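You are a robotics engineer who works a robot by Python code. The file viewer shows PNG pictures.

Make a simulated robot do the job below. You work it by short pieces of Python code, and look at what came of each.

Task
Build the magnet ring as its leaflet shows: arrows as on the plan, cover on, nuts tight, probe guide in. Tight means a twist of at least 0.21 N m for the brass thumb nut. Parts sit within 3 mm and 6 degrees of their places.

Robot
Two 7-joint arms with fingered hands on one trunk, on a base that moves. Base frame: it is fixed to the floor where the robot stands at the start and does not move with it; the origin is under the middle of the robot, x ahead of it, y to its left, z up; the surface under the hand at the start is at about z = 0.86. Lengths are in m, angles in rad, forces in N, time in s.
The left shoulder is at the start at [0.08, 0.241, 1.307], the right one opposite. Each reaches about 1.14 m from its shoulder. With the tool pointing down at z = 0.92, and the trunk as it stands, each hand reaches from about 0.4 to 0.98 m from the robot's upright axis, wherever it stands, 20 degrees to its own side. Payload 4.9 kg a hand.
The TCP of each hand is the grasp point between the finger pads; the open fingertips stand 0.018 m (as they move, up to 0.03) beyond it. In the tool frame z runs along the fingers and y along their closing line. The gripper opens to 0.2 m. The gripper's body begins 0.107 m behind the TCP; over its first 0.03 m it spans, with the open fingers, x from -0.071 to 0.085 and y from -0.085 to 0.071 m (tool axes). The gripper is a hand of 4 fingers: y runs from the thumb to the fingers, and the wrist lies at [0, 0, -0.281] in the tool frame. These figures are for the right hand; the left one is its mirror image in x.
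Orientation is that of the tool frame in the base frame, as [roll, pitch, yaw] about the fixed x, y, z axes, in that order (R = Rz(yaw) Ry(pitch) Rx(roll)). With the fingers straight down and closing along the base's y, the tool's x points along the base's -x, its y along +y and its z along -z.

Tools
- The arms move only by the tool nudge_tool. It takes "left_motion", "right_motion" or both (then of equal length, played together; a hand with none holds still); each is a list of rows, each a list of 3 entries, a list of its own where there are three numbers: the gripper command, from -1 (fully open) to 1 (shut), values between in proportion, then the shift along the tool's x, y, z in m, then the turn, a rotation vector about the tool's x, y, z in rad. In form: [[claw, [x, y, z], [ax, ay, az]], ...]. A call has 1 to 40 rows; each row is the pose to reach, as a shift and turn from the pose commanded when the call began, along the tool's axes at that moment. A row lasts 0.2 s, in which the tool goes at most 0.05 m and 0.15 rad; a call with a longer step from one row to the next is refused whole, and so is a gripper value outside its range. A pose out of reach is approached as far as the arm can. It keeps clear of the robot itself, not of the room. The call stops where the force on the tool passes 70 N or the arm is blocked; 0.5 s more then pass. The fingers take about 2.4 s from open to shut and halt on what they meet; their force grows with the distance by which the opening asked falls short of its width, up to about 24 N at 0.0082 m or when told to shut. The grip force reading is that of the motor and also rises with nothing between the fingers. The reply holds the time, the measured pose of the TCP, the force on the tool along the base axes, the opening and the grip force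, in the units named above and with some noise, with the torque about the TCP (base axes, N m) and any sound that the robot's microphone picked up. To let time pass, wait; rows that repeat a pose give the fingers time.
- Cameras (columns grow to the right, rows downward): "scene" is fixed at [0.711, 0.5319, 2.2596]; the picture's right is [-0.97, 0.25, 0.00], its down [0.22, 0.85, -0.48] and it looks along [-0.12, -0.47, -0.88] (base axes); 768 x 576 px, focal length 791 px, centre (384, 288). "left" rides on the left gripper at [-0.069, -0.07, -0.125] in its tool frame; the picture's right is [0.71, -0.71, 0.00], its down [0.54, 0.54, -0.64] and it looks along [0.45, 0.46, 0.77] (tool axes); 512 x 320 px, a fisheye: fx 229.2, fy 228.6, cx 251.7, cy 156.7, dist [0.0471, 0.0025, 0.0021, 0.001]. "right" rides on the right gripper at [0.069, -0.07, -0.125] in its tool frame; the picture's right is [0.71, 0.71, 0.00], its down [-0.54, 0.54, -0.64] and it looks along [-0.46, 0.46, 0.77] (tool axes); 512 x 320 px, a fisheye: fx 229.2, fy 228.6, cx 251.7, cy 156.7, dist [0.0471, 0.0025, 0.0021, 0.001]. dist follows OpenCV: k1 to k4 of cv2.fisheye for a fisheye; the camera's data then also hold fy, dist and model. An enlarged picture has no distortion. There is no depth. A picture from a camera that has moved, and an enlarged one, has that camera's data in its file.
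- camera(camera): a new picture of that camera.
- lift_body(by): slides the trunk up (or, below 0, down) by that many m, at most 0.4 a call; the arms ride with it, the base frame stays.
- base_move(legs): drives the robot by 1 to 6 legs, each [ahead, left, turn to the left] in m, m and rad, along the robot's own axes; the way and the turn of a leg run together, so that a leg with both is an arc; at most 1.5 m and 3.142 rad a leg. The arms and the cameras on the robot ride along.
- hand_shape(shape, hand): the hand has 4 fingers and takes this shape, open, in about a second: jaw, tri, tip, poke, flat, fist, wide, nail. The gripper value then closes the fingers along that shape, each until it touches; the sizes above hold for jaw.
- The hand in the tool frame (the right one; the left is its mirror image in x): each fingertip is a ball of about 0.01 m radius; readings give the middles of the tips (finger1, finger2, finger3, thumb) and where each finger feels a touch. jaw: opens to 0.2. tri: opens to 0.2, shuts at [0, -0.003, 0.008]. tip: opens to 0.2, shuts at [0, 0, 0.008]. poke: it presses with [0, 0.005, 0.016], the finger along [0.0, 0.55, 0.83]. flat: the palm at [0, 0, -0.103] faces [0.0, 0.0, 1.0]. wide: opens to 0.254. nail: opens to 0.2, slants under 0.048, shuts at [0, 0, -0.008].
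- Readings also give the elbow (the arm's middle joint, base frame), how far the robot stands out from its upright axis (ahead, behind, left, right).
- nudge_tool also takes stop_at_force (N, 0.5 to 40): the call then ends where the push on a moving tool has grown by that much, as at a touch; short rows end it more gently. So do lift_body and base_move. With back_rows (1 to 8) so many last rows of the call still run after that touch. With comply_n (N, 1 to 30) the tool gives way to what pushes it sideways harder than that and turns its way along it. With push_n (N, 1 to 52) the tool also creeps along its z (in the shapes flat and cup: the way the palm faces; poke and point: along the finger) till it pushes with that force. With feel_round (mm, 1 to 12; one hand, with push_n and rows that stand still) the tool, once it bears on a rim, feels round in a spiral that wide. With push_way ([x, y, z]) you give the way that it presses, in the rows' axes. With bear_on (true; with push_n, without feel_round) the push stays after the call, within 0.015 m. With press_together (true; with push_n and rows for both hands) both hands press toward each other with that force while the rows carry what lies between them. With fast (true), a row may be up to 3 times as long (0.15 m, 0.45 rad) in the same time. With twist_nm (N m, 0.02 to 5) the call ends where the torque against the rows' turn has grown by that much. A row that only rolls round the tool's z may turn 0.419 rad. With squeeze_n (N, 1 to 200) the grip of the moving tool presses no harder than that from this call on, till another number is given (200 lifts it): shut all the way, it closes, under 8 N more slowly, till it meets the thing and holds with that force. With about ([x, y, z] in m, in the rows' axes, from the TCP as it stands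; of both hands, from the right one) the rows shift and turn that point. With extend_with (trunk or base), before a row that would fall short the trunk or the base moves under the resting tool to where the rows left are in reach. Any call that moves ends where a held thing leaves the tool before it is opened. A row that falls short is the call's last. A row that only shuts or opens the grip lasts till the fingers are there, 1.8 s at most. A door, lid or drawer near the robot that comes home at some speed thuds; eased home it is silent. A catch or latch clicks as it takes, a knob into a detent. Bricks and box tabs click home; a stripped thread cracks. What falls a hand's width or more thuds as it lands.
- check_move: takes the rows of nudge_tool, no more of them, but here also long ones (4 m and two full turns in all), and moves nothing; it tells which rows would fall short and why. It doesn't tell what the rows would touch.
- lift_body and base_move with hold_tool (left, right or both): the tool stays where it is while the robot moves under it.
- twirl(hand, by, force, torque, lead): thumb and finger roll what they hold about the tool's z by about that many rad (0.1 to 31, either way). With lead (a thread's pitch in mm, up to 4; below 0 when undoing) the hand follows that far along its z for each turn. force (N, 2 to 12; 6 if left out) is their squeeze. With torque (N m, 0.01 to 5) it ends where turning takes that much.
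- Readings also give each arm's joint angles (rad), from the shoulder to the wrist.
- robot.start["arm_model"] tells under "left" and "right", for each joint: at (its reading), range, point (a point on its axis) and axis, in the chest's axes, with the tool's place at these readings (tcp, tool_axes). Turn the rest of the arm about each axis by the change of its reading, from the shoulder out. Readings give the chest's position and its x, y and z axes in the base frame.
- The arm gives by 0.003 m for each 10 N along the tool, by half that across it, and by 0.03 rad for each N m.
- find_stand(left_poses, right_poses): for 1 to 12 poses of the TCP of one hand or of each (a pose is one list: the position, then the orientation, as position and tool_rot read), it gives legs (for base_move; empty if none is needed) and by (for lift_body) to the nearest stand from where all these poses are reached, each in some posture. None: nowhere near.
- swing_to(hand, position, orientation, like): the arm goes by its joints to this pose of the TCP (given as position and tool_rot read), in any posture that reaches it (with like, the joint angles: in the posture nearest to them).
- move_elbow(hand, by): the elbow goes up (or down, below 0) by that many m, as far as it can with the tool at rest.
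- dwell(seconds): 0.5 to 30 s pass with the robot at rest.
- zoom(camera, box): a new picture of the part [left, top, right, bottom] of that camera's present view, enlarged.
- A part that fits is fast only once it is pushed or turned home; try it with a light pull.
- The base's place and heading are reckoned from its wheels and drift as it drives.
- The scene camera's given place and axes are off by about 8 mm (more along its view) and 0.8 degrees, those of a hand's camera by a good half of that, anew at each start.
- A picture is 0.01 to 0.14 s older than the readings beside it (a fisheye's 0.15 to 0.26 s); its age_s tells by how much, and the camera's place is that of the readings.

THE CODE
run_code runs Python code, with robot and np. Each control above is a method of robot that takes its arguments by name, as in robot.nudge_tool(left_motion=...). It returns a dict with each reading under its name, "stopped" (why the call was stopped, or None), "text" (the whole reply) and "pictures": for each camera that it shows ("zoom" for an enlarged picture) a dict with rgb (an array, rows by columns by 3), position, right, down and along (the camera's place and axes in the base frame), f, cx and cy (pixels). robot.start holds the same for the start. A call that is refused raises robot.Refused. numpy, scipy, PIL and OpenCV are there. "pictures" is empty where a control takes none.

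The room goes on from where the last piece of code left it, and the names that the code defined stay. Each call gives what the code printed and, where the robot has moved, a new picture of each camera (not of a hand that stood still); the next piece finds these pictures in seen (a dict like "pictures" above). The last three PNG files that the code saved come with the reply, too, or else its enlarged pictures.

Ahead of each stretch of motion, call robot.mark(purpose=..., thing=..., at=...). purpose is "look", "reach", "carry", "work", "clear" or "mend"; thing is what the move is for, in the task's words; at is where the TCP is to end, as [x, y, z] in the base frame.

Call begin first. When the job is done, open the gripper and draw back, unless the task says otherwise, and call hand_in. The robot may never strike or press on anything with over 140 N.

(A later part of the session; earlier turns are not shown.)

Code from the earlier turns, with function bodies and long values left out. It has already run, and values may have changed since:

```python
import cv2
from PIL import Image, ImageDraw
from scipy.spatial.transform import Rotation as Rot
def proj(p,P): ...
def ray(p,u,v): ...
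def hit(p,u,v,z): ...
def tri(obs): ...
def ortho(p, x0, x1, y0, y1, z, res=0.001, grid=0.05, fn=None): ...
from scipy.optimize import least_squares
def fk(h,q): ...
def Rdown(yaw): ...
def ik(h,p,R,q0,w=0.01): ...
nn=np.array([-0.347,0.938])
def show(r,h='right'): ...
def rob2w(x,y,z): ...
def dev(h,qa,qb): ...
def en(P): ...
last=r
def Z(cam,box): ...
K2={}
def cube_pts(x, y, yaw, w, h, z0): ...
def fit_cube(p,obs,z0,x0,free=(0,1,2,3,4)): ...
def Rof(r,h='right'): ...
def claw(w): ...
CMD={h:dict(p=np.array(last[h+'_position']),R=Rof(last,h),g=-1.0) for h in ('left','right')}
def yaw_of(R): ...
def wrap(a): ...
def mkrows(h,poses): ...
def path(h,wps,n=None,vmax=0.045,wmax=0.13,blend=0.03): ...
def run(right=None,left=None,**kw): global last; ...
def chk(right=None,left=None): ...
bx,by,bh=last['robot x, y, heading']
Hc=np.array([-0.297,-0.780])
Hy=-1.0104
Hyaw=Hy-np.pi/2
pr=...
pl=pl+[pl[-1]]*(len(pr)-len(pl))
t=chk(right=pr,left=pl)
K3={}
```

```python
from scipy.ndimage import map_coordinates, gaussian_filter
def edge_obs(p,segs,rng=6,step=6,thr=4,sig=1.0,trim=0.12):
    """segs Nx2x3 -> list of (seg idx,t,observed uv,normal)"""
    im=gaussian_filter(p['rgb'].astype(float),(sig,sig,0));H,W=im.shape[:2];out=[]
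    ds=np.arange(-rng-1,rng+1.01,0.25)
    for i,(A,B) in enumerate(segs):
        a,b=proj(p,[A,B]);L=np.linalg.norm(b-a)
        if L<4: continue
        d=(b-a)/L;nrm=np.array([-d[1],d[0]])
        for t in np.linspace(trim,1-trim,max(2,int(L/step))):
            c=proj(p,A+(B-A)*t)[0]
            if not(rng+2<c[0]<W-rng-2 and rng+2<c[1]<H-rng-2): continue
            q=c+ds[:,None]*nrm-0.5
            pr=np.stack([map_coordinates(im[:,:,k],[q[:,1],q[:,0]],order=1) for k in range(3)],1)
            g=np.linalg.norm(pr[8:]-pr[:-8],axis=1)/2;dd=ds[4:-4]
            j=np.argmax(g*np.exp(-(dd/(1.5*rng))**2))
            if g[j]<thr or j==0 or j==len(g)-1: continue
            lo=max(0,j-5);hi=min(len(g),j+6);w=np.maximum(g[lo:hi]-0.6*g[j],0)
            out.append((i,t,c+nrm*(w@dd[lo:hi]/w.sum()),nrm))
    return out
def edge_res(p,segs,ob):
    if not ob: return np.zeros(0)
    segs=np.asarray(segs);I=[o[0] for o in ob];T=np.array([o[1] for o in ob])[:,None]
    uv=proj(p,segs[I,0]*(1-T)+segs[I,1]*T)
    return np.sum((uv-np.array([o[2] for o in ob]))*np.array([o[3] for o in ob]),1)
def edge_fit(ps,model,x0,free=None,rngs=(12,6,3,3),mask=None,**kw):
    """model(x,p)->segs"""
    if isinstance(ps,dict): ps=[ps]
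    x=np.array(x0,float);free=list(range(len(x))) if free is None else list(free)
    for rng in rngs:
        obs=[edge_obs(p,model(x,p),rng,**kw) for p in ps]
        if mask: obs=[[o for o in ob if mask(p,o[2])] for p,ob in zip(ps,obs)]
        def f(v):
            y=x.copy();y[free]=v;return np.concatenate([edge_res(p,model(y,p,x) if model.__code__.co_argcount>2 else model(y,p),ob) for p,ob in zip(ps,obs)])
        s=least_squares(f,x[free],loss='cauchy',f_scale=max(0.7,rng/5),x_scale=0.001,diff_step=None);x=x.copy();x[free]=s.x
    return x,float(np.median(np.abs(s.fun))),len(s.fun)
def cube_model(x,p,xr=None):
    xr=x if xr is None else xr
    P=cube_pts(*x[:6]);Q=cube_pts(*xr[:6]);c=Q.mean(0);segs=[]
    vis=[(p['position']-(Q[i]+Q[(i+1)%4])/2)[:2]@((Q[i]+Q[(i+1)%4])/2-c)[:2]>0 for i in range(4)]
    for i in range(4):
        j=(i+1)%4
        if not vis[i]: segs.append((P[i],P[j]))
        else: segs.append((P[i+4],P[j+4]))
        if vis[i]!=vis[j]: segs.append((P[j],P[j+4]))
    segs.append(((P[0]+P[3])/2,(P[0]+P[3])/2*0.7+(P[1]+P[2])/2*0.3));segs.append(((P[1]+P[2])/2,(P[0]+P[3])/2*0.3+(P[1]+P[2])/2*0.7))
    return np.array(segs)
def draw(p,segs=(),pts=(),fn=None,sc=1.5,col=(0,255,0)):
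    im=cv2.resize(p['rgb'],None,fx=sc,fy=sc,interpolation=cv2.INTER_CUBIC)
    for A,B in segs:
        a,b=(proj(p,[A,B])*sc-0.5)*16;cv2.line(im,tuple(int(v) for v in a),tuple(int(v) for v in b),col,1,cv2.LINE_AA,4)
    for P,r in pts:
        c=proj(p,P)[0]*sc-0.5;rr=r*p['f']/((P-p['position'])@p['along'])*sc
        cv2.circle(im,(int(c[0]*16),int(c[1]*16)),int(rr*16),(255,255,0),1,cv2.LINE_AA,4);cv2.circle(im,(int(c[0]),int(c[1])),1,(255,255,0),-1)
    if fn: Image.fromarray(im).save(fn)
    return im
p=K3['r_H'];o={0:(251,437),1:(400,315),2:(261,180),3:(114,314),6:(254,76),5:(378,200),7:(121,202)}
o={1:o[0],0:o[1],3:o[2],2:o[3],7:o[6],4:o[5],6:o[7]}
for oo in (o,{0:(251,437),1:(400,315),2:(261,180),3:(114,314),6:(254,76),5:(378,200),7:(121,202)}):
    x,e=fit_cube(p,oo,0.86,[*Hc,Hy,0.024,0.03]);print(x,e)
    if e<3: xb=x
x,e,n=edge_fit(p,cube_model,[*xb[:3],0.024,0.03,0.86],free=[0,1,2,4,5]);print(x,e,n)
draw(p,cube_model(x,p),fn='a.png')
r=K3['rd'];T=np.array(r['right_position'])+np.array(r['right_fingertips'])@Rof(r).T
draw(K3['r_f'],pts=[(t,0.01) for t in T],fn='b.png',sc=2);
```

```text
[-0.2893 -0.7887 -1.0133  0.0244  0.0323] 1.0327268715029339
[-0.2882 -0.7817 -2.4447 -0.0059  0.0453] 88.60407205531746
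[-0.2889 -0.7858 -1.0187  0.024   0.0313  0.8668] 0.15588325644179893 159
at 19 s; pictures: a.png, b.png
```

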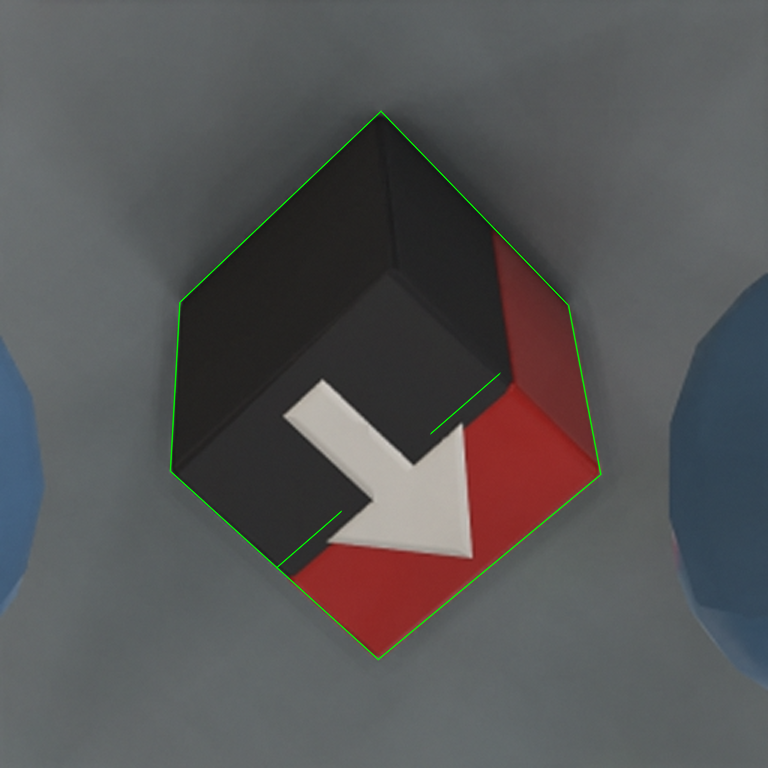

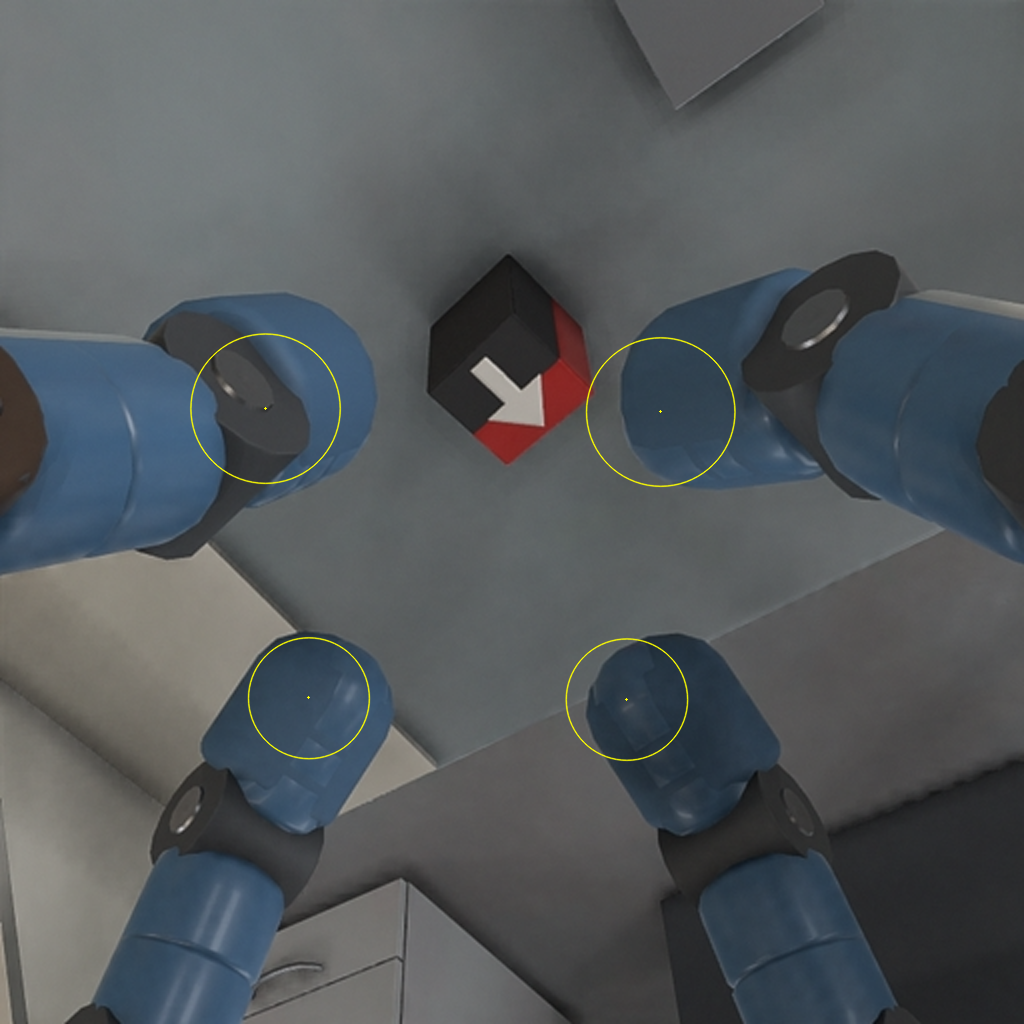

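```python
for i in range(4):
    r=robot.camera(camera='right');p=r['pictures']['right'];print(p['position'],p['right'],p['along'],[k for k in r if k not in('text','pictures','stopped')])
print(r['text'])
print(K3['r_H']['position'],K3['r_f']['position'],seen['right']['position'])
K3['r_w']=Z('right',[230,0,420,130])
K3['r_fing']=Z('right',[90,60,420,300])
```

```text
[-0.2745 -0.6811  1.101 ] [ 0.9747 -0.2236 -0.0016] [-0.1447 -0.6252 -0.7669] ['taken']
[-0.2745 -0.6811  1.101 ] [ 0.9747 -0.2236 -0.0016] [-0.1447 -0.6252 -0.7669] ['taken']
[-0.2745 -0.6811  1.101 ] [ 0.9747 -0.2236 -0.0016] [-0.1447 -0.6252 -0.7669] ['taken']
[-0.2745 -0.6811  1.101 ] [ 0.9747 -0.2236 -0.0016] [-0.1447 -0.6252 -0.7669] ['taken']
taken
[-0.2745 -0.6811  1.101 ] [-0.2745 -0.6811  1.101 ] [-0.2745 -0.6811  1.101 ]
at 19 s; pictures: 055_zoom.png, 056_zoom.png
```

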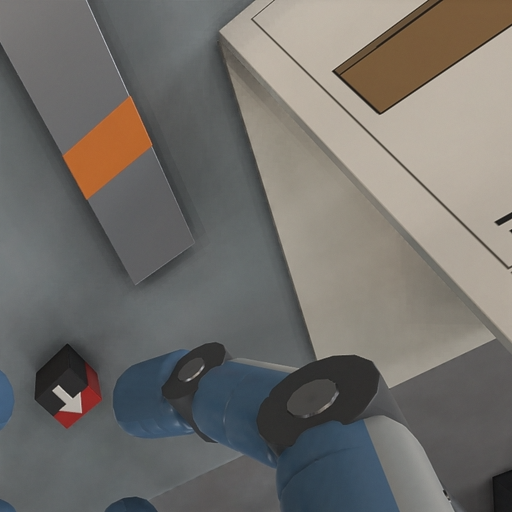

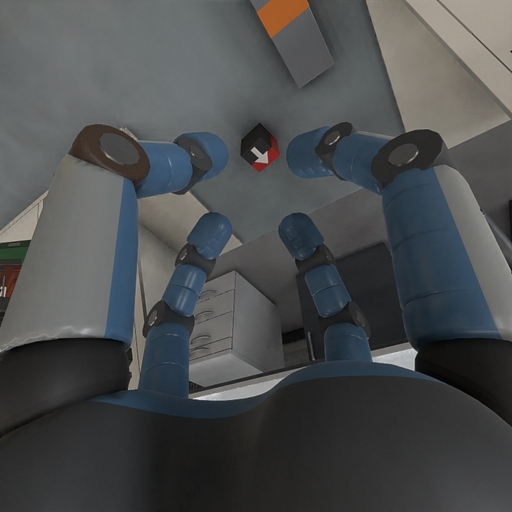

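```python
CAM_T=np.array([0.069,-0.07,-0.125])
def sync(h='right',rot=False):
    CMD[h]['p']=np.array(last[h+'_position'])
    if rot: CMD[h]['R']=Rof(last,h)
print(K3['r_H']['position']-Rof(last)@CAM_T,last['right_position'])
sync()
tgt=np.array([-0.2928,-0.7850,0.900])
ps=path('right',[(tgt+[0,0,0.03],-1.0187-np.pi/2,claw(0.046)),(tgt,None,None)],vmax=0.025,blend=0.01)
robot.mark(purpose='reach',thing='far magnet cube',at=tgt.tolist())
r=run(right=ps);show(r)
K4={'f':Z('right',[180,80,330,230]),'rd':r}
```

```text
[-0.2958 -0.7766  0.9757] [-0.2959, -0.7769, 0.9759]
t 20.2 stopped None
  position [-0.2939, -0.7854, 0.9001]
  tool_rot [-3.139, 0.003, 0.553]
  force [0.5, 1.0, 0.0]
  moment [0.0, 0.01, 0.0]
  width 0.044
  grip_force 0.0
  fingertips [[0.0303, 0.0006, 0.0069], [0.0003, 0.0299, 0.0077], [-0.0293, 0.0002, 0.0067], [-0.0007, -0.0309, 0.0074]]
  joint angles [0.67, 1.307, -1.827, 1.04, 1.459, -1.218, 0.23]
at 20 s; pictures: scene, right, 058_zoom.png
```

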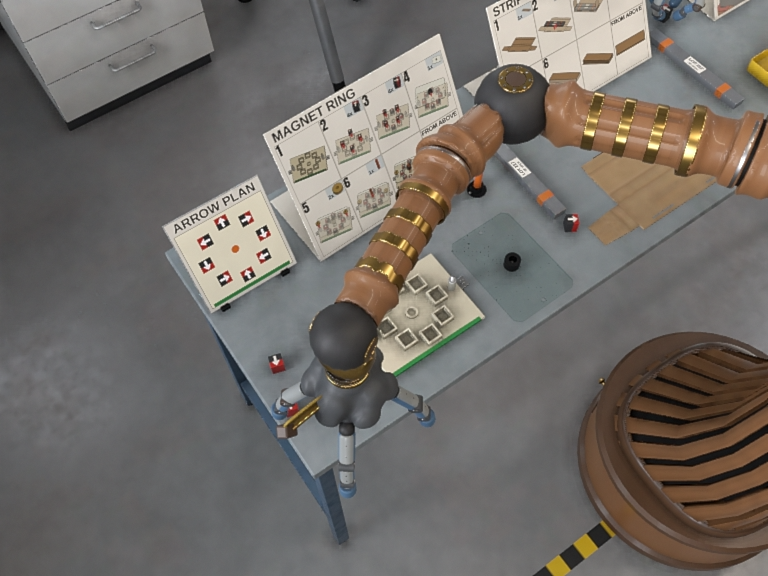

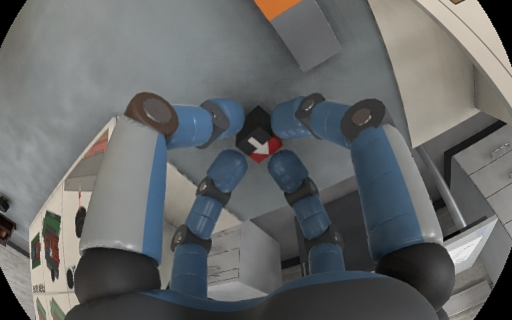

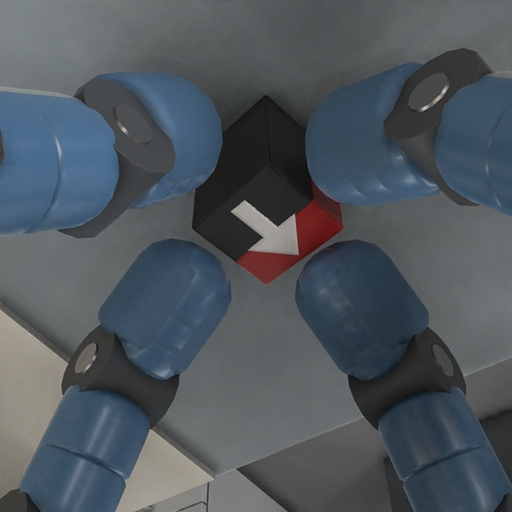

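```python
def cube_model(x,p,xr=None):
    xr=x if xr is None else xr
    P=cube_pts(*x[:6]);Q=cube_pts(*xr[:6]);c=Q.mean(0);segs=[]
    vis=[(p['position']-(Q[i]+Q[(i+1)%4])/2)[:2]@((Q[i]+Q[(i+1)%4])/2-c)[:2]>0 for i in range(4)]
    for i in range(4):
        j=(i+1)%4
        if not vis[i]: segs.append((P[i],P[j]))
        else: segs.append((P[i+4],P[j+4]))
        if vis[i]!=vis[j]: segs.append((P[j],P[j+4]))
    return np.array(segs)
def notblue(p,uv,r=5):
    a=p['rgb'][max(0,int(uv[1])-r):int(uv[1])+r+1,max(0,int(uv[0])-r):int(uv[0])+r+1].reshape(-1,3).astype(float)
    return not np.any((a[:,2]>1.35*a[:,0]+6))
K4['c']=Z('right',[228,100,290,170])
x,e,n=edge_fit([K3['r_H'],K4['c']],cube_model,[-0.2889,-0.7858,-1.0187,0.024,0.031,0.867],mask=notblue);print(x,e,n)
draw(K4['c'],cube_model(x,K4['c']),fn='a.png')
x1,e,n=edge_fit([K4['c']],cube_model,x,free=[0,1,2],mask=notblue);print(x1,e,n)
print(tri([(K3['r_H'],314,372),(K4['f'],298,255)]),tri([(K3['r_H'],251,437),(K4['f'],266,284)]),tri([(K3['r_H'],254,76),(K4['f'],266,95)]))
```

```text
[-0.2889 -0.7857 -1.0194  0.024   0.0312  0.8672] 0.17488394315786432 198
[-0.2877 -0.785  -1.0182  0.024   0.0312  0.8672] 0.19054239099736142 77
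(array([-0.2834, -0.7961,  0.8959]), [0.00035871940261021895, 0.00035871940261027565]) (array([-0.2928, -0.8041,  0.8947]), [0.0004654254253994156, 0.00046542542539940363]) (array([-0.2845, -0.7693,  0.8679]), [0.00044193327826360426, 0.00044193327826343913])
at 20 s; pictures: a.png
```

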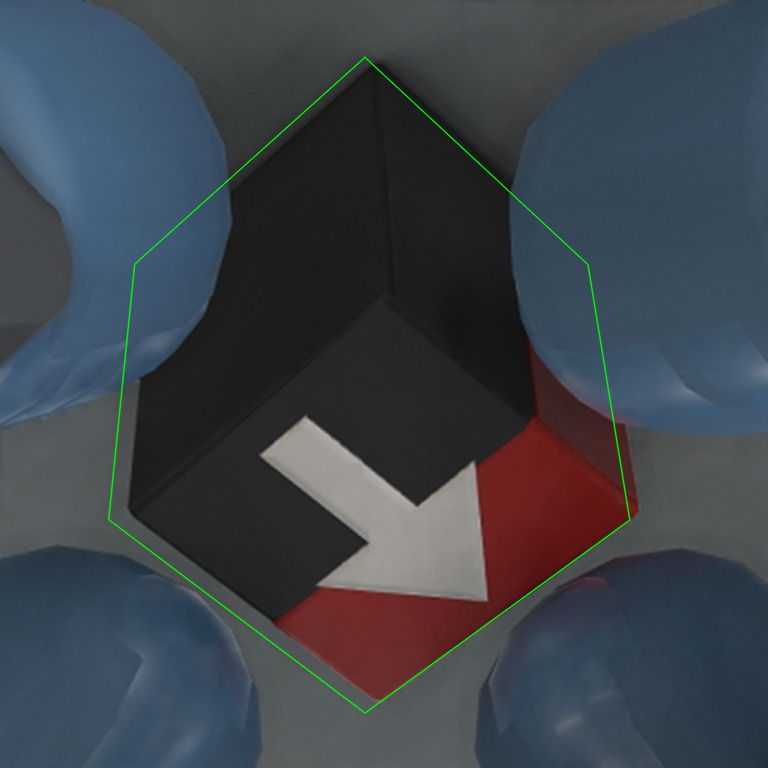

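```python
tgt=CMD['right']['p']+[0.001,0.0008,-0.002];R=CMD['right']['R']
robot.mark(purpose='reach',thing='far magnet cube',at=tgt.tolist())
r=run(right=[(tgt,R,claw(0.036)),(tgt,R,1.0)],squeeze_n=12);print(r['text'])
K5={'f':Z('right',[200,90,320,210]),'rd':r}
```

```text
t: 22.3
left_position: [0.682, 0.1348, 1.1298]
left_tool_rot: [-3.138, -0.006, -1.856]
left_force: [0.3, -0.5, -0.2]
left_moment: [-0.03, -0.02, -0.01]
left_width: 0.1998
left_grip_force: 0.1
left_shape: jaw
left_fingertips: [[-0.1099, 0.0003, 0.0077], [0.0001, 0.1102, 0.0076], [0.11, 0.0007, 0.0077], [0.0001, -0.1101, 0.0085]]
left_joint angles: [0.517, 1.515, 1.606, 1.548, -1.506, -1.539, 2.002]
left_elbow: [0.3752, -0.1413, 1.4298]
right_position: [-0.2918, -0.785, 0.8976]
right_tool_rot: [-3.141, 0.004, 0.553]
right_force: [0.0, -0.4, 0.7]
right_moment: [0.01, 0.01, 0.02]
right_width: 0.0203
right_grip_force: 8.8
right_shape: jaw
right_fingertips: [[0.0192, -0.0008, 0.0081], [-0.0004, 0.0204, 0.0093], [-0.0208, -0.0007, 0.0081], [0.0005, -0.0201, 0.0072]]
right_touch: [[0.0123, -0.0004, 0.008], [0.0001, 0.0128, 0.0082], [-0.0126, -0.0008, 0.008], [-0.0002, -0.0119, 0.0076]]
right_joint angles: [0.667, 1.304, -1.827, 1.037, 1.456, -1.215, 0.232]
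right_elbow: [-0.536, -0.476, 1.3289]
right joints allow a turn about the tool's z of: [2.793, -3.142]
trunk travel left (down, up): [-0.474, 0.366]
robot x, y, heading: [-0.2466, 0.1049, -1.213]
stands out: [0.89, 0.3, 1.008, 0.547]
chest position: [-0.2422, 0.0965, 1.4565]
chest axes: [[0.3508, -0.9365, -0.0047], [0.9365, 0.3508, -0.0012], [0.0027, -0.004, 1.0]]
at 22 s; pictures: scene, right, 062_zoom.png
```

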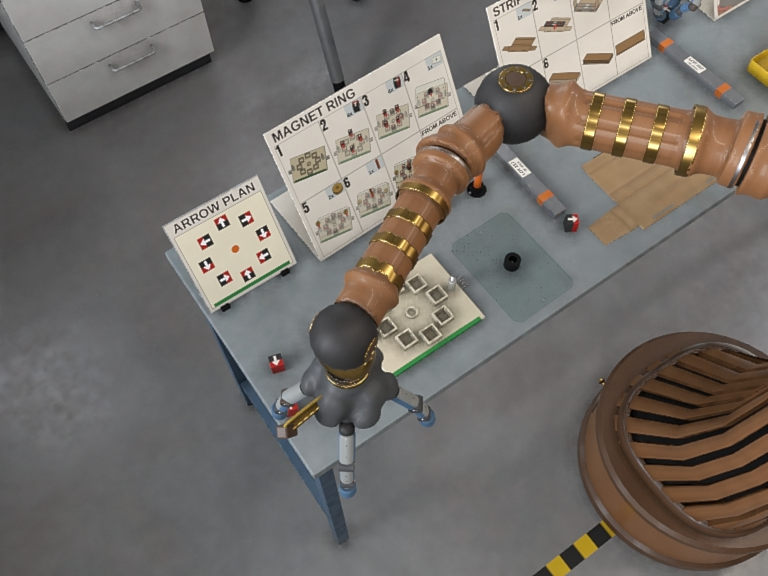

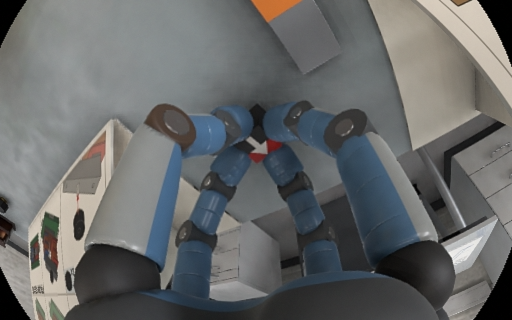

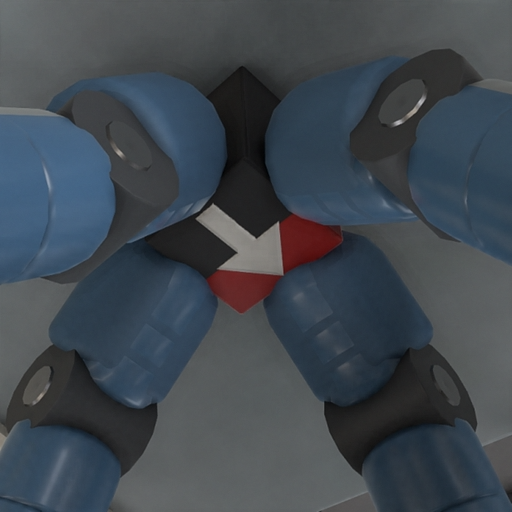

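```python
bx,by,bh=last['robot x, y, heading']
p0=CMD['right']['p'].copy()
UP=np.radians(-68.8)
ps=path('right',[(p0+[0,0,0.10],None,None),(np.r_[p0[:2]+nn*0.15,1.04],UP-np.pi/2,None),(rob2w(0.60,-0.05,1.02),None,None)],blend=0.05)
t=chk(right=ps);print(len(ps),t)
robot.mark(purpose='carry',thing='magnet cube for the far (top) pocket',at=[0.51,-0.19,0.905])
r=run(right=ps);show(r);print(r.get('right_touch'))
K6={'f':Z('right',[200,90,320,210]),'rd':r}
if r['stopped'] is None and r['right_width']>0.018:
    r=robot.base_move(legs=[[-0.06,0.66,0.0]]);last=r;print(r['text'])
```

```text
17 every row is in reach
right fingertips at the last pose, as now bent (base frame): [[-0.065, -0.469, 1.012], [-0.075, -0.494, 1.011], [-0.103, -0.482, 1.012], [-0.09, -0.457, 1.012]]
t 26.2 stopped None
  position [-0.0829, -0.4754, 1.0187]
  tool_rot [-3.139, 0.0, 0.37]
  force [0.1, 0.0, -1.3]
  moment [-0.01, -0.01, -0.02]
  width 0.0208
  grip_force 12.0
  fingertips [[0.0192, -0.0008, 0.0081], [0.0003, 0.0205, 0.0078], [-0.0199, -0.0004, 0.0077], [0.0003, -0.0185, 0.007]]
  joint angles [0.56, 1.426, -1.806, 1.897, 1.356, -1.395, 1.36]
[[0.0123, -0.0003, 0.0083], [-0.0008, 0.0124, 0.0082], [-0.0122, 0.0002, 0.0082], [0.0, -0.012, 0.0083]]
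t: 31.1
left_position: [1.2763, 0.4146, 1.1303]
left_tool_rot: [-3.14, -0.006, -1.856]
left_force: [-0.4, 0.1, 0.5]
left_moment: [-0.02, 0.01, -0.05]
left_width: 0.1998
left_grip_force: 0.0
left_shape: jaw
left_fingertips: [[-0.1099, 0.0003, 0.0077], [0.0001, 0.1102, 0.0076], [0.11, 0.0007, 0.0077], [0.0001, -0.1101, 0.0085]]
left_joint angles: [0.513, 1.517, 1.606, 1.552, -1.508, -1.539, 2.002]
left_elbow: [0.9664, 0.136, 1.4316]
right_position: [0.5107, -0.1947, 1.02]
right_tool_rot: [-3.139, -0.002, 0.37]
right_force: [0.7, 0.5, -1.3]
right_moment: [0.03, 0.0, 0.0]
right_width: 0.0205
right_grip_force: 12.2
right_shape: jaw
right_fingertips: [[0.0192, -0.0008, 0.0081], [0.0, 0.0199, 0.0081], [-0.0199, -0.0004, 0.0077], [0.0003, -0.0185, 0.007]]
right_touch: [[0.0129, 0.0001, 0.0077], [0.0004, 0.013, 0.0076], [-0.012, -0.0004, 0.0083], [-0.0005, -0.0117, 0.0078]]
right_joint angles: [0.56, 1.426, -1.806, 1.897, 1.356, -1.395, 1.36]
right_elbow: [0.1002, -0.2189, 1.3826]
trunk travel left (down, up): [-0.475, 0.365]
robot x, y, heading: [0.3446, 0.3837, -1.209]
stands out: [0.673, 0.3, 1.009, 0.513]
chest position: [0.3513, 0.3768, 1.4568]
chest axes: [[0.3512, -0.9363, -0.0044], [0.9363, 0.3512, -0.0022], [0.0036, -0.0034, 1.0]]
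at 31 s; pictures: scene, right, left, 066_zoom.png
```

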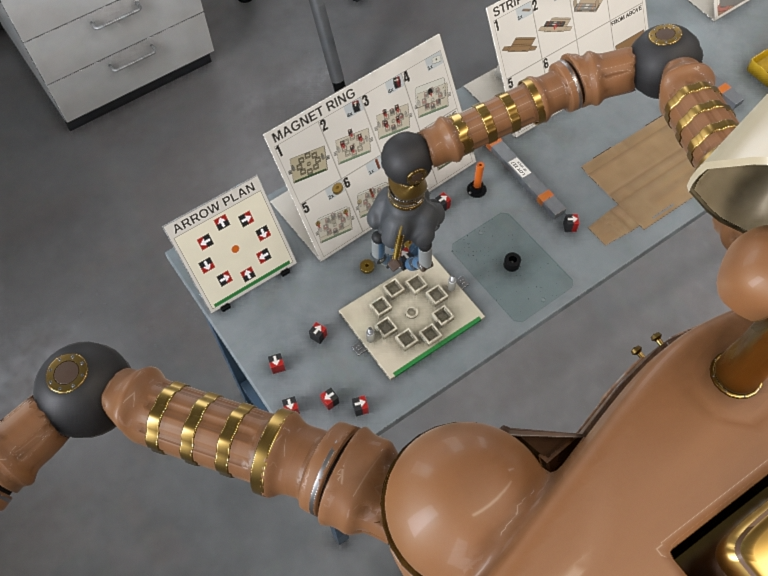

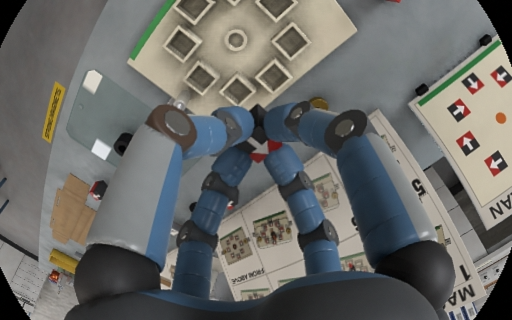

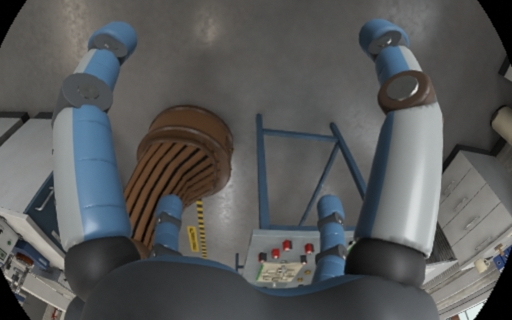

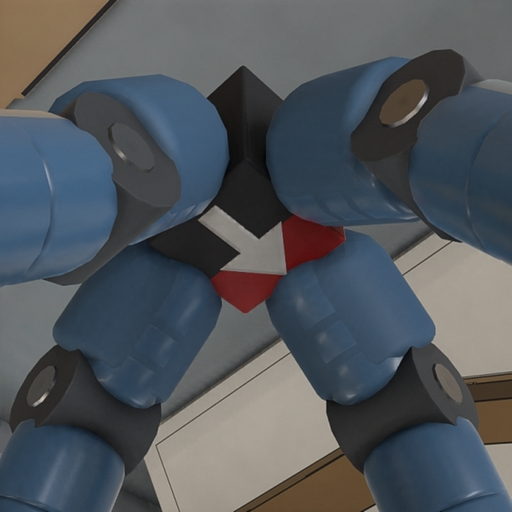

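```python
W1={'rd':last}
W1['full']=seen['right']
W1['hand']=Z('right',[215,95,305,175])
W1['s_hand']=Z('scene',[360,215,460,290])
W1['plate']=Z('right',[150,0,330,130])
W1['N']=Z('right',[245,48,305,108])
W1['NW']=Z('right',[260,10,320,70])
```

```text
at 31 s; pictures: 071_zoom.png, 072_zoom.png, 073_zoom.png
```

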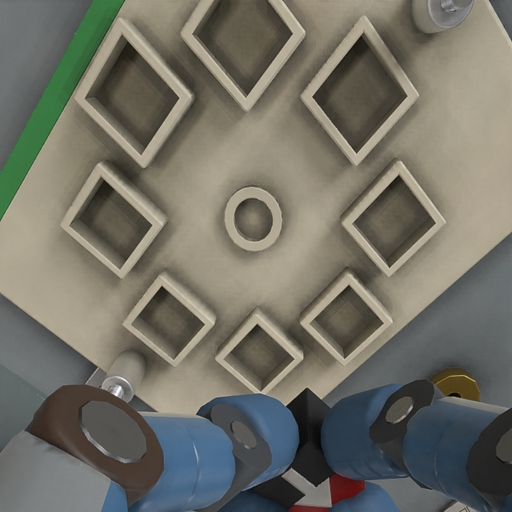

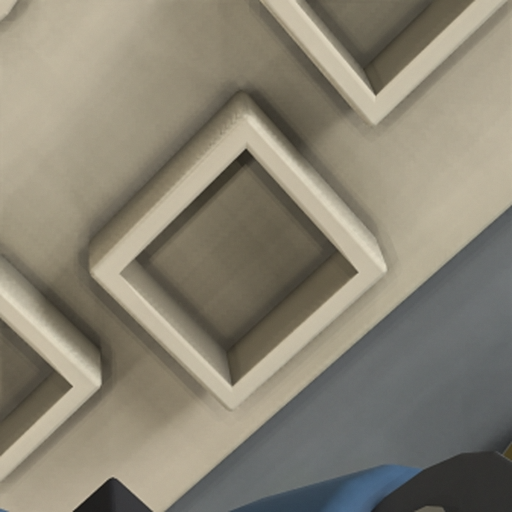

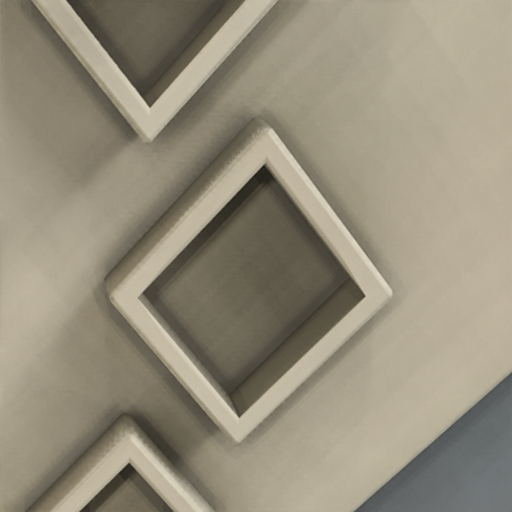

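```python
PK={'N':0,'NW':1,'W':2,'SW':3,'S':4,'SE':5,'E':6,'NE':7}
def pocket_xy(x,k,Rr=0.062):
    a=x[2]+k*np.pi/4;return np.array([x[0]+Rr*np.cos(a),x[1]+Rr*np.sin(a)])
def sq(c,yaw,w,z):
    P=cube_pts(c[0],c[1],yaw,w,0,z)[:4];return [(P[i],P[(i+1)%4]) for i in range(4)]
def tiltpts(S,x):
    S=np.array(S);c=np.array([x[0],x[1],x[3]]);return (S-c)@Rot.from_rotvec([x[6],x[7],0]).as_matrix().T+c
ACTIVE=list(range(8))
def ring_model(x,p):
    # x,y,up yaw,z rim,inner,R,tiltx,tilty
    S=[]
    for k in ACTIVE: S+=sq(pocket_xy(x,k,x[5]),x[2],x[4],x[3])
    return tiltpts(S,x)
xs,e,n=edge_fit(K2['s_plate'],ring_model,[0.4829,-0.1458,UP,0.88,0.025,0.062,0,0],free=[0,1,2,4,5],rngs=(4,3,2));print(xs,e,n)
xs2,e,n=edge_fit(K2['s_plate'],ring_model,xs,free=[0,1,2,3,4,6,7],rngs=(2,2));print(xs2,e,n)
draw(K2['s_plate'],ring_model(xs,None),fn='a.png')
p=W1['plate'];c=hit(p,254,218,0.875);print(c)
cs={'N':(347,319),'NW':(393,220),'W':(360,93),'S':(134,95),'SE':(114,222),'E':(169,321),'NE':(260,354)}
def f(v): return np.concatenate([proj(p,np.r_[pocket_xy(v,PK[k]),v[3]])[0]-uv for k,uv in cs.items()])
s=least_squares(f,[c[0],c[1],UP,0.88],x_scale=0.01);print(s.x,s.fun.round(1))
xw,e,n=edge_fit(p,ring_model,[*s.x,xs[4],0.062,0,0],free=[0,1,2,3,4,6,7],rngs=(4,3,2));print(xw,e,n)
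draw(p,ring_model(xw,None),fn='b.png',sc=2)
draw(W1['N'],ring_model(xw,None),fn='c.png');
```

```text
[ 0.4823 -0.1467 -1.2052  0.88    0.0258  0.0619  0.      0.    ] 0.26123780850142886 281
[ 0.4819 -0.148  -1.2075  0.8773  0.0258  0.0619 -0.0046  0.0107] 0.03679460514307028 281
[ 0.5108 -0.1446  0.875 ]
[ 0.511  -0.1443 -1.1926  0.882 ] [-0.3  0.2  0.6 -0.7 -0.4  0.1  0.5  0.4 -0.8 -0.4  0.6 -0.6 -0.2  1. ]
[ 0.5106 -0.1449 -1.1936  0.8856  0.0259  0.062   0.0075 -0.004 ] 0.07353995006126837 314
at 31 s; pictures: a.png, b.png, c.png
```

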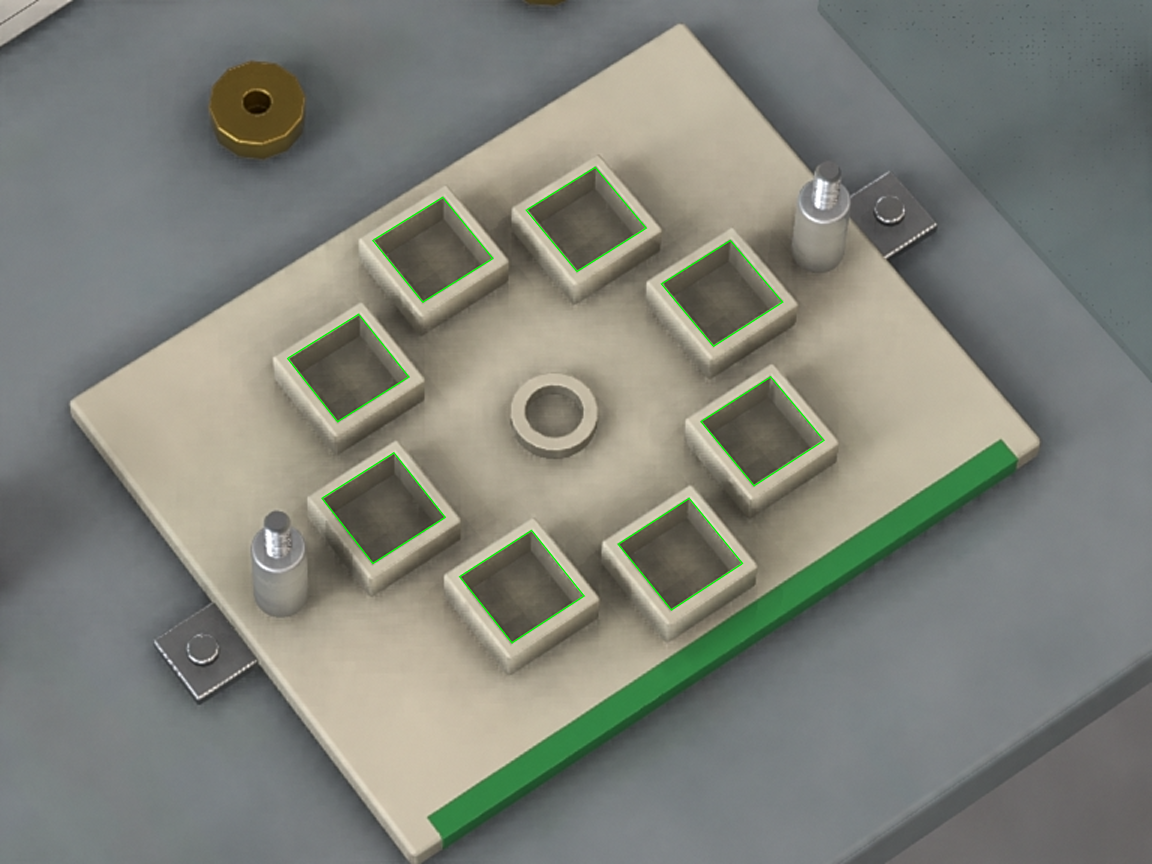

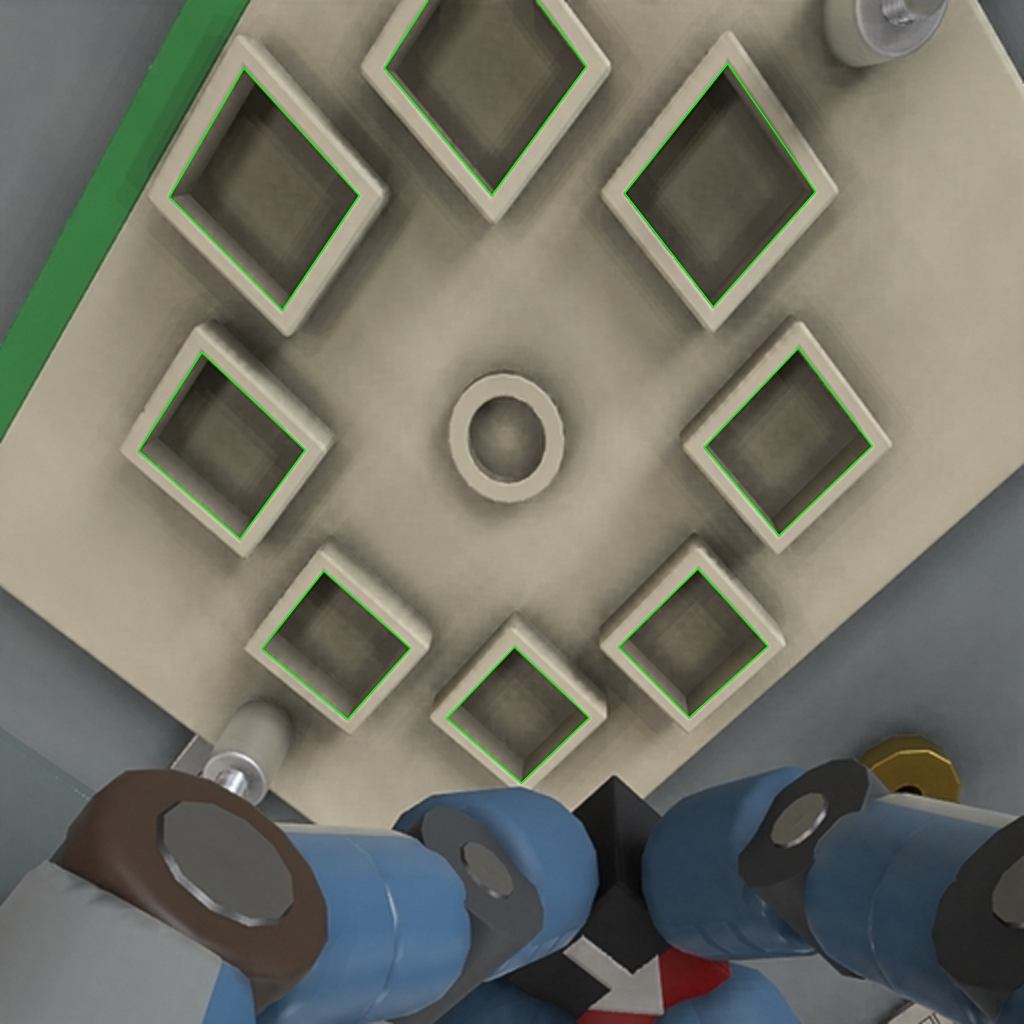

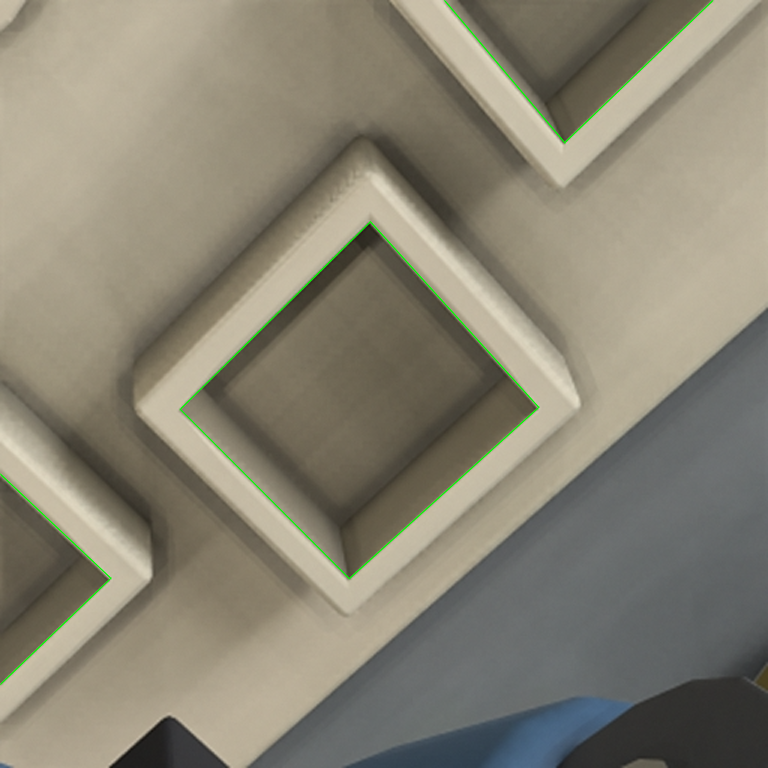

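```python
def arrow_segs(x,y,yaw,z,A):
    a,m,t,s,b=A;u=np.array([np.cos(yaw),np.sin(yaw),0]);v=np.array([-u[1],u[0],0]);c=np.array([x,y,z])
    P=[c+u*i+v*j for i,j in [(a,s),(m,s),(m,b),(t,0),(m,-b),(m,-s),(a,-s)]]
    return np.array([(P[i],P[(i+1)%7]) for i in range(7)])
p=K3['r_H'];xh=np.array([-0.2889,-0.7858,-1.0187,0.024,0.0313,0.8668])
u=np.array([np.cos(xh[2]),np.sin(xh[2])]);v=np.array([-u[1],u[0]])
for uv in [(189,277),(215,254),(277,309),(308,283),(314,372),(218,361),(247,333)]:
    d=hit(p,*uv,0.8981)[:2]-xh[:2];print(np.round([d@u*1000,d@v*1000],2),end=' ')
print()
A0=[-0.0085,0.002,0.0095,0.002,0.006]
cub0={'B':[0.7603,-0.1018,1.6322],'A':[0.7509,-0.0097,1.634],'D':[0.6268,0.0198,3.1505],'C':[0.6779,-0.0075,0.3691],'E':[0.6706,-0.1455,-2.394]}
def many(x,p,xr=None):
    xr=x if xr is None else xr;S=[]
    for i in range(5):
        c=x[8+3*i:11+3*i];cr=xr[8+3*i:11+3*i]
        S+=list(cube_model(np.r_[c,x[0],x[1],0.86],p,np.r_[cr,xr[0],xr[1],0.86]))+list(arrow_segs(*c,0.86+x[2],x[3:8]))
    return np.array(S)
x0=np.r_[0.024,0.030,0.0303,A0,np.concatenate(list(cub0.values()))]
xm,e,n=edge_fit(K2['s_cubes'],many,x0,rngs=(4,3,2,2),step=3);print(xm[:8]*1000,xm[8:].reshape(5,3),e,n)
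draw(K2['s_cubes'],many(xm,K2['s_cubes']),fn='a.png')
Image.fromarray(W1['hand']['rgb']).save('b.png');Image.fromarray(W1['s_hand']['rgb']).save('c.png')
```

```text
[-9.13 -2.33] [-9.08  1.83] [1.08 2.22] [1.16 7.06] [10.37 -0.25] [ 1.17 -7.49] [ 0.89 -2.45] 
[24.553  30.517  31.0248 -9.602   0.8001 10.5475  2.2732  7.6806] [[ 0.7604 -0.1015  1.6471]
 [ 0.751  -0.0096  1.6421]
 [ 0.6262  0.0202  3.1791]
 [ 0.6778 -0.0071  0.3885]
 [ 0.6707 -0.1451 -2.3974]] 0.15642526873552182 794
at 31 s; pictures: a.png, b.png, c.png
```

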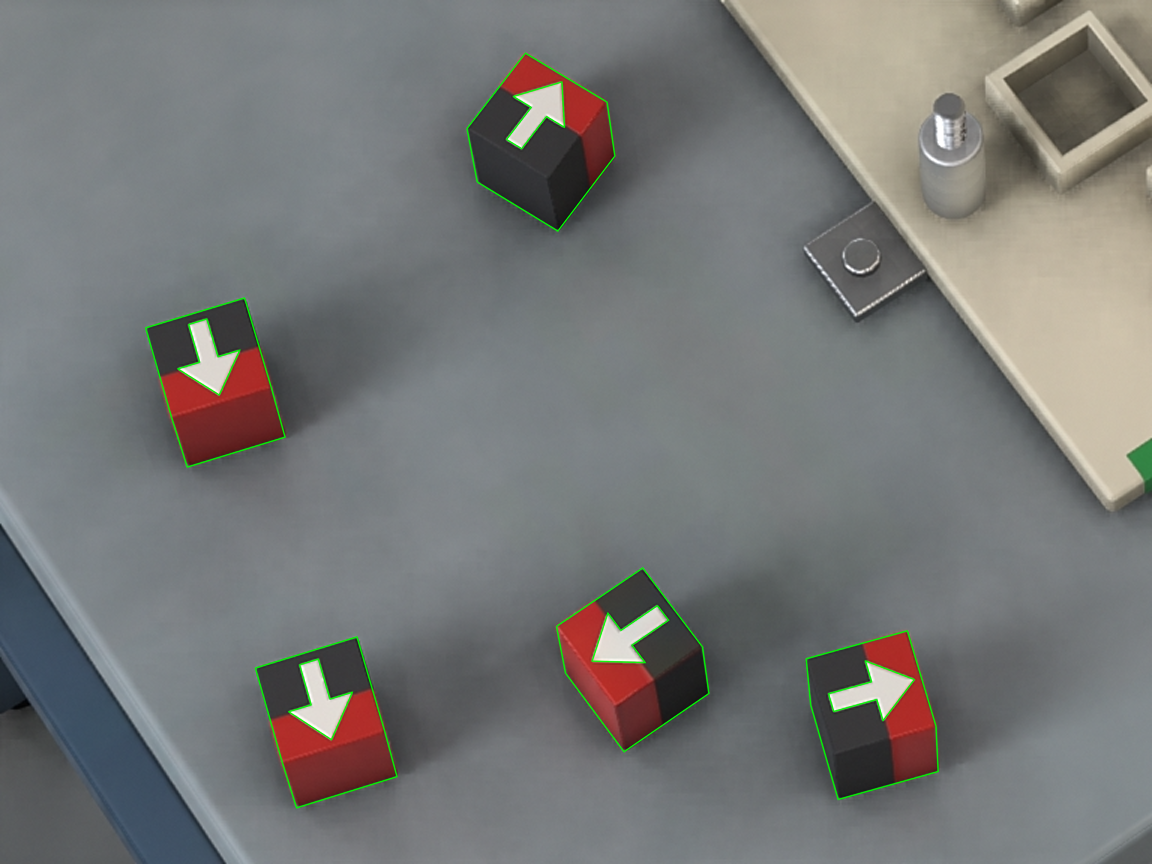

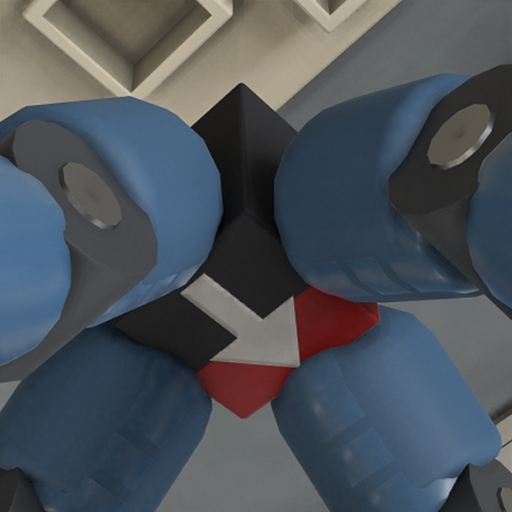

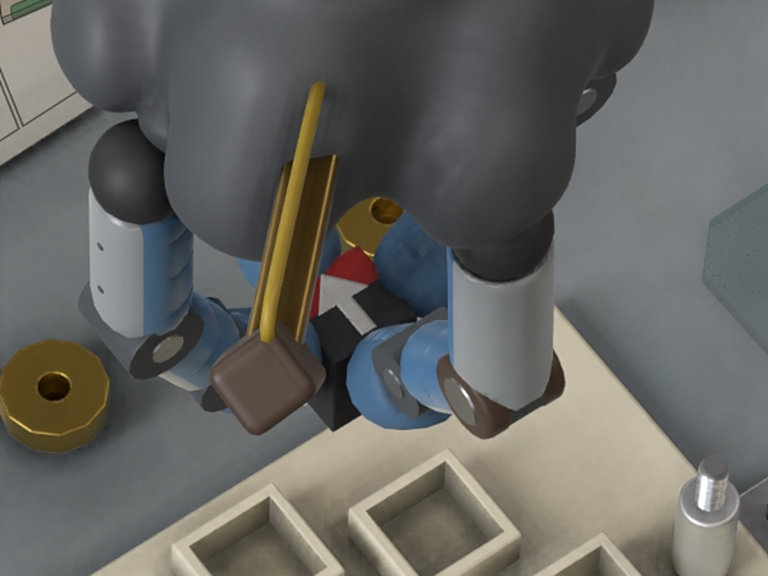

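```python
CW,CH,AZ=xm[0],xm[1],xm[2];AR=xm[3:8].copy()
CAL=dict(dr=np.zeros(3),dt=np.zeros(3))
RC0=None
def camR(p): return np.stack([p['right'],p['down'],p['along']],1)
def orth(M): u,_,v=np.linalg.svd(M);return u@v
# nominal camera axes in the tool frame, from the readings
RC0=Rot.from_matrix([orth(Rof(k['rd']).T@camR(k[n])) for k,n in ((K3,'r_H'),(K4,'c'),(K5,'f'),(K6,'f'),(W1,'hand'))]).mean().as_matrix();print(RC0)
for k,n in ((K3,'r_H'),(K4,'c'),(K5,'f'),(K6,'f'),(W1,'hand')):
    R=orth(camR(k[n]))@RC0.T;print((k[n]['position']-R@CAM_T-k['rd']['right_position'])*1000,Rot.from_matrix(R@Rof(k['rd']).T).as_rotvec())
def toolpose(p):
    R=orth(camR(p))@RC0.T;return p['position']-R@CAM_T,R
def cor(p,dr=None,dt=None):
    dr=CAL['dr'] if dr is None else dr;dt=CAL['dt'] if dt is None else dt
    t,R=toolpose(p);C=R@Rot.from_rotvec(dr).as_matrix()@RC0
    q=dict(p);q['position']=t+R@(CAM_T+dt);q['right'],q['down'],q['along']=C.T;return q
def intool(p,dr=None,dt=None):
    # the camera in a hand-fixed frame with z up (tool = Rdown(0), TCP at the origin)
    dr=CAL['dr'] if dr is None else dr;dt=CAL['dt'] if dt is None else dt
    R=Rdown(0);C=R@Rot.from_rotvec(dr).as_matrix()@RC0
    q=dict(p);q['position']=R@(CAM_T+dt);q['right'],q['down'],q['along']=C.T;return q
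def held_model(x,p,xr=None):
    # x: centre of the bottom x,y,yaw,z, tiltx,tilty
    xr=x if xr is None else xr
    S=np.r_[cube_model(np.r_[x[:3],CW,CH,x[3]],p,np.r_[xr[:3],CW,CH,xr[3]]),arrow_segs(x[0],x[1],x[2],x[3]+AZ,AR)]
    c=np.array([x[0],x[1],x[3]]);return (S-c)@Rot.from_rotvec([x[4],x[5],0]).as_matrix().T+c
# camera rotation from the level plate (tilt in world -> tool frame)
t,R=toolpose(W1['plate']);CAL['dr']=R.T@(-np.array([xw[6],xw[7],0]));print(CAL)
q=intool(W1['hand'])
o={'tip':(299,366),'bot':(242,82),'far':(244,418),'right':(381,317)}
def f(v):
    P=cube_pts(v[0],v[1],v[2],CW,CH,v[3]);A=arrow_segs(v[0],v[1],v[2],v[3]+AZ,AR)
    return np.r_[proj(q,A[3,0])[0]-o['tip'],proj(q,P[7])[0]-o['bot'],proj(q,P[1])[0]-o['far'],proj(q,P[0])[0]-o['right']]
s=least_squares(f,[0,0,np.pi/2,-0.032],x_scale=0.01);print(s.x,s.fun.round(1))
xc,e,n=edge_fit(q,held_model,[*s.x,0,0],free=[0,1,2,3],rngs=(4,3,2),mask=notblue,step=3,trim=0.04);print(xc,e,n)
xc2,e,n=edge_fit(q,held_model,xc,rngs=(3,2),mask=notblue,step=3,trim=0.04);print(xc2,e,n)
draw(q,held_model(xc,q),fn='a.png',sc=2)
W1['l']=Z('left',[250,235,320,305])
```

```text
[[ 0.7068 -0.5416 -0.4551]
 [ 0.7074  0.5414  0.4543]
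 [ 0.0003 -0.6431  0.7658]]
[ 0.05    0.0844 -0.0747] [-0.0016 -0.0002 -0.0007]
[ 1.4049 -0.3351 -0.1414] [-0.0019 -0.0021 -0.0013]
[-0.1355 -0.4581  1.3604] [-0.0002  0.0002  0.0011]
[-0.5961 -0.9575  0.3245] [ 0.0021 -0.0002  0.0001]
[-1.441   0.0885 -0.0255] [0.0019 0.0017 0.0008]
{'dr': array([-0.0055, -0.0065,  0.    ]), 'dt': array([0., 0., 0.])}
[-0.0024  0.0031  1.5757 -0.0336] [ 1.8 -1.  -0.3  0.1 -1.   0.4 -0.6  0.4]
[-0.0032  0.0021  1.5699 -0.0313  0.      0.    ] 0.3235185758132632 167
[-0.0028  0.0026  1.5739 -0.033  -0.0277  0.0212] 0.2279872444644189 201
at 31 s; pictures: a.png
```

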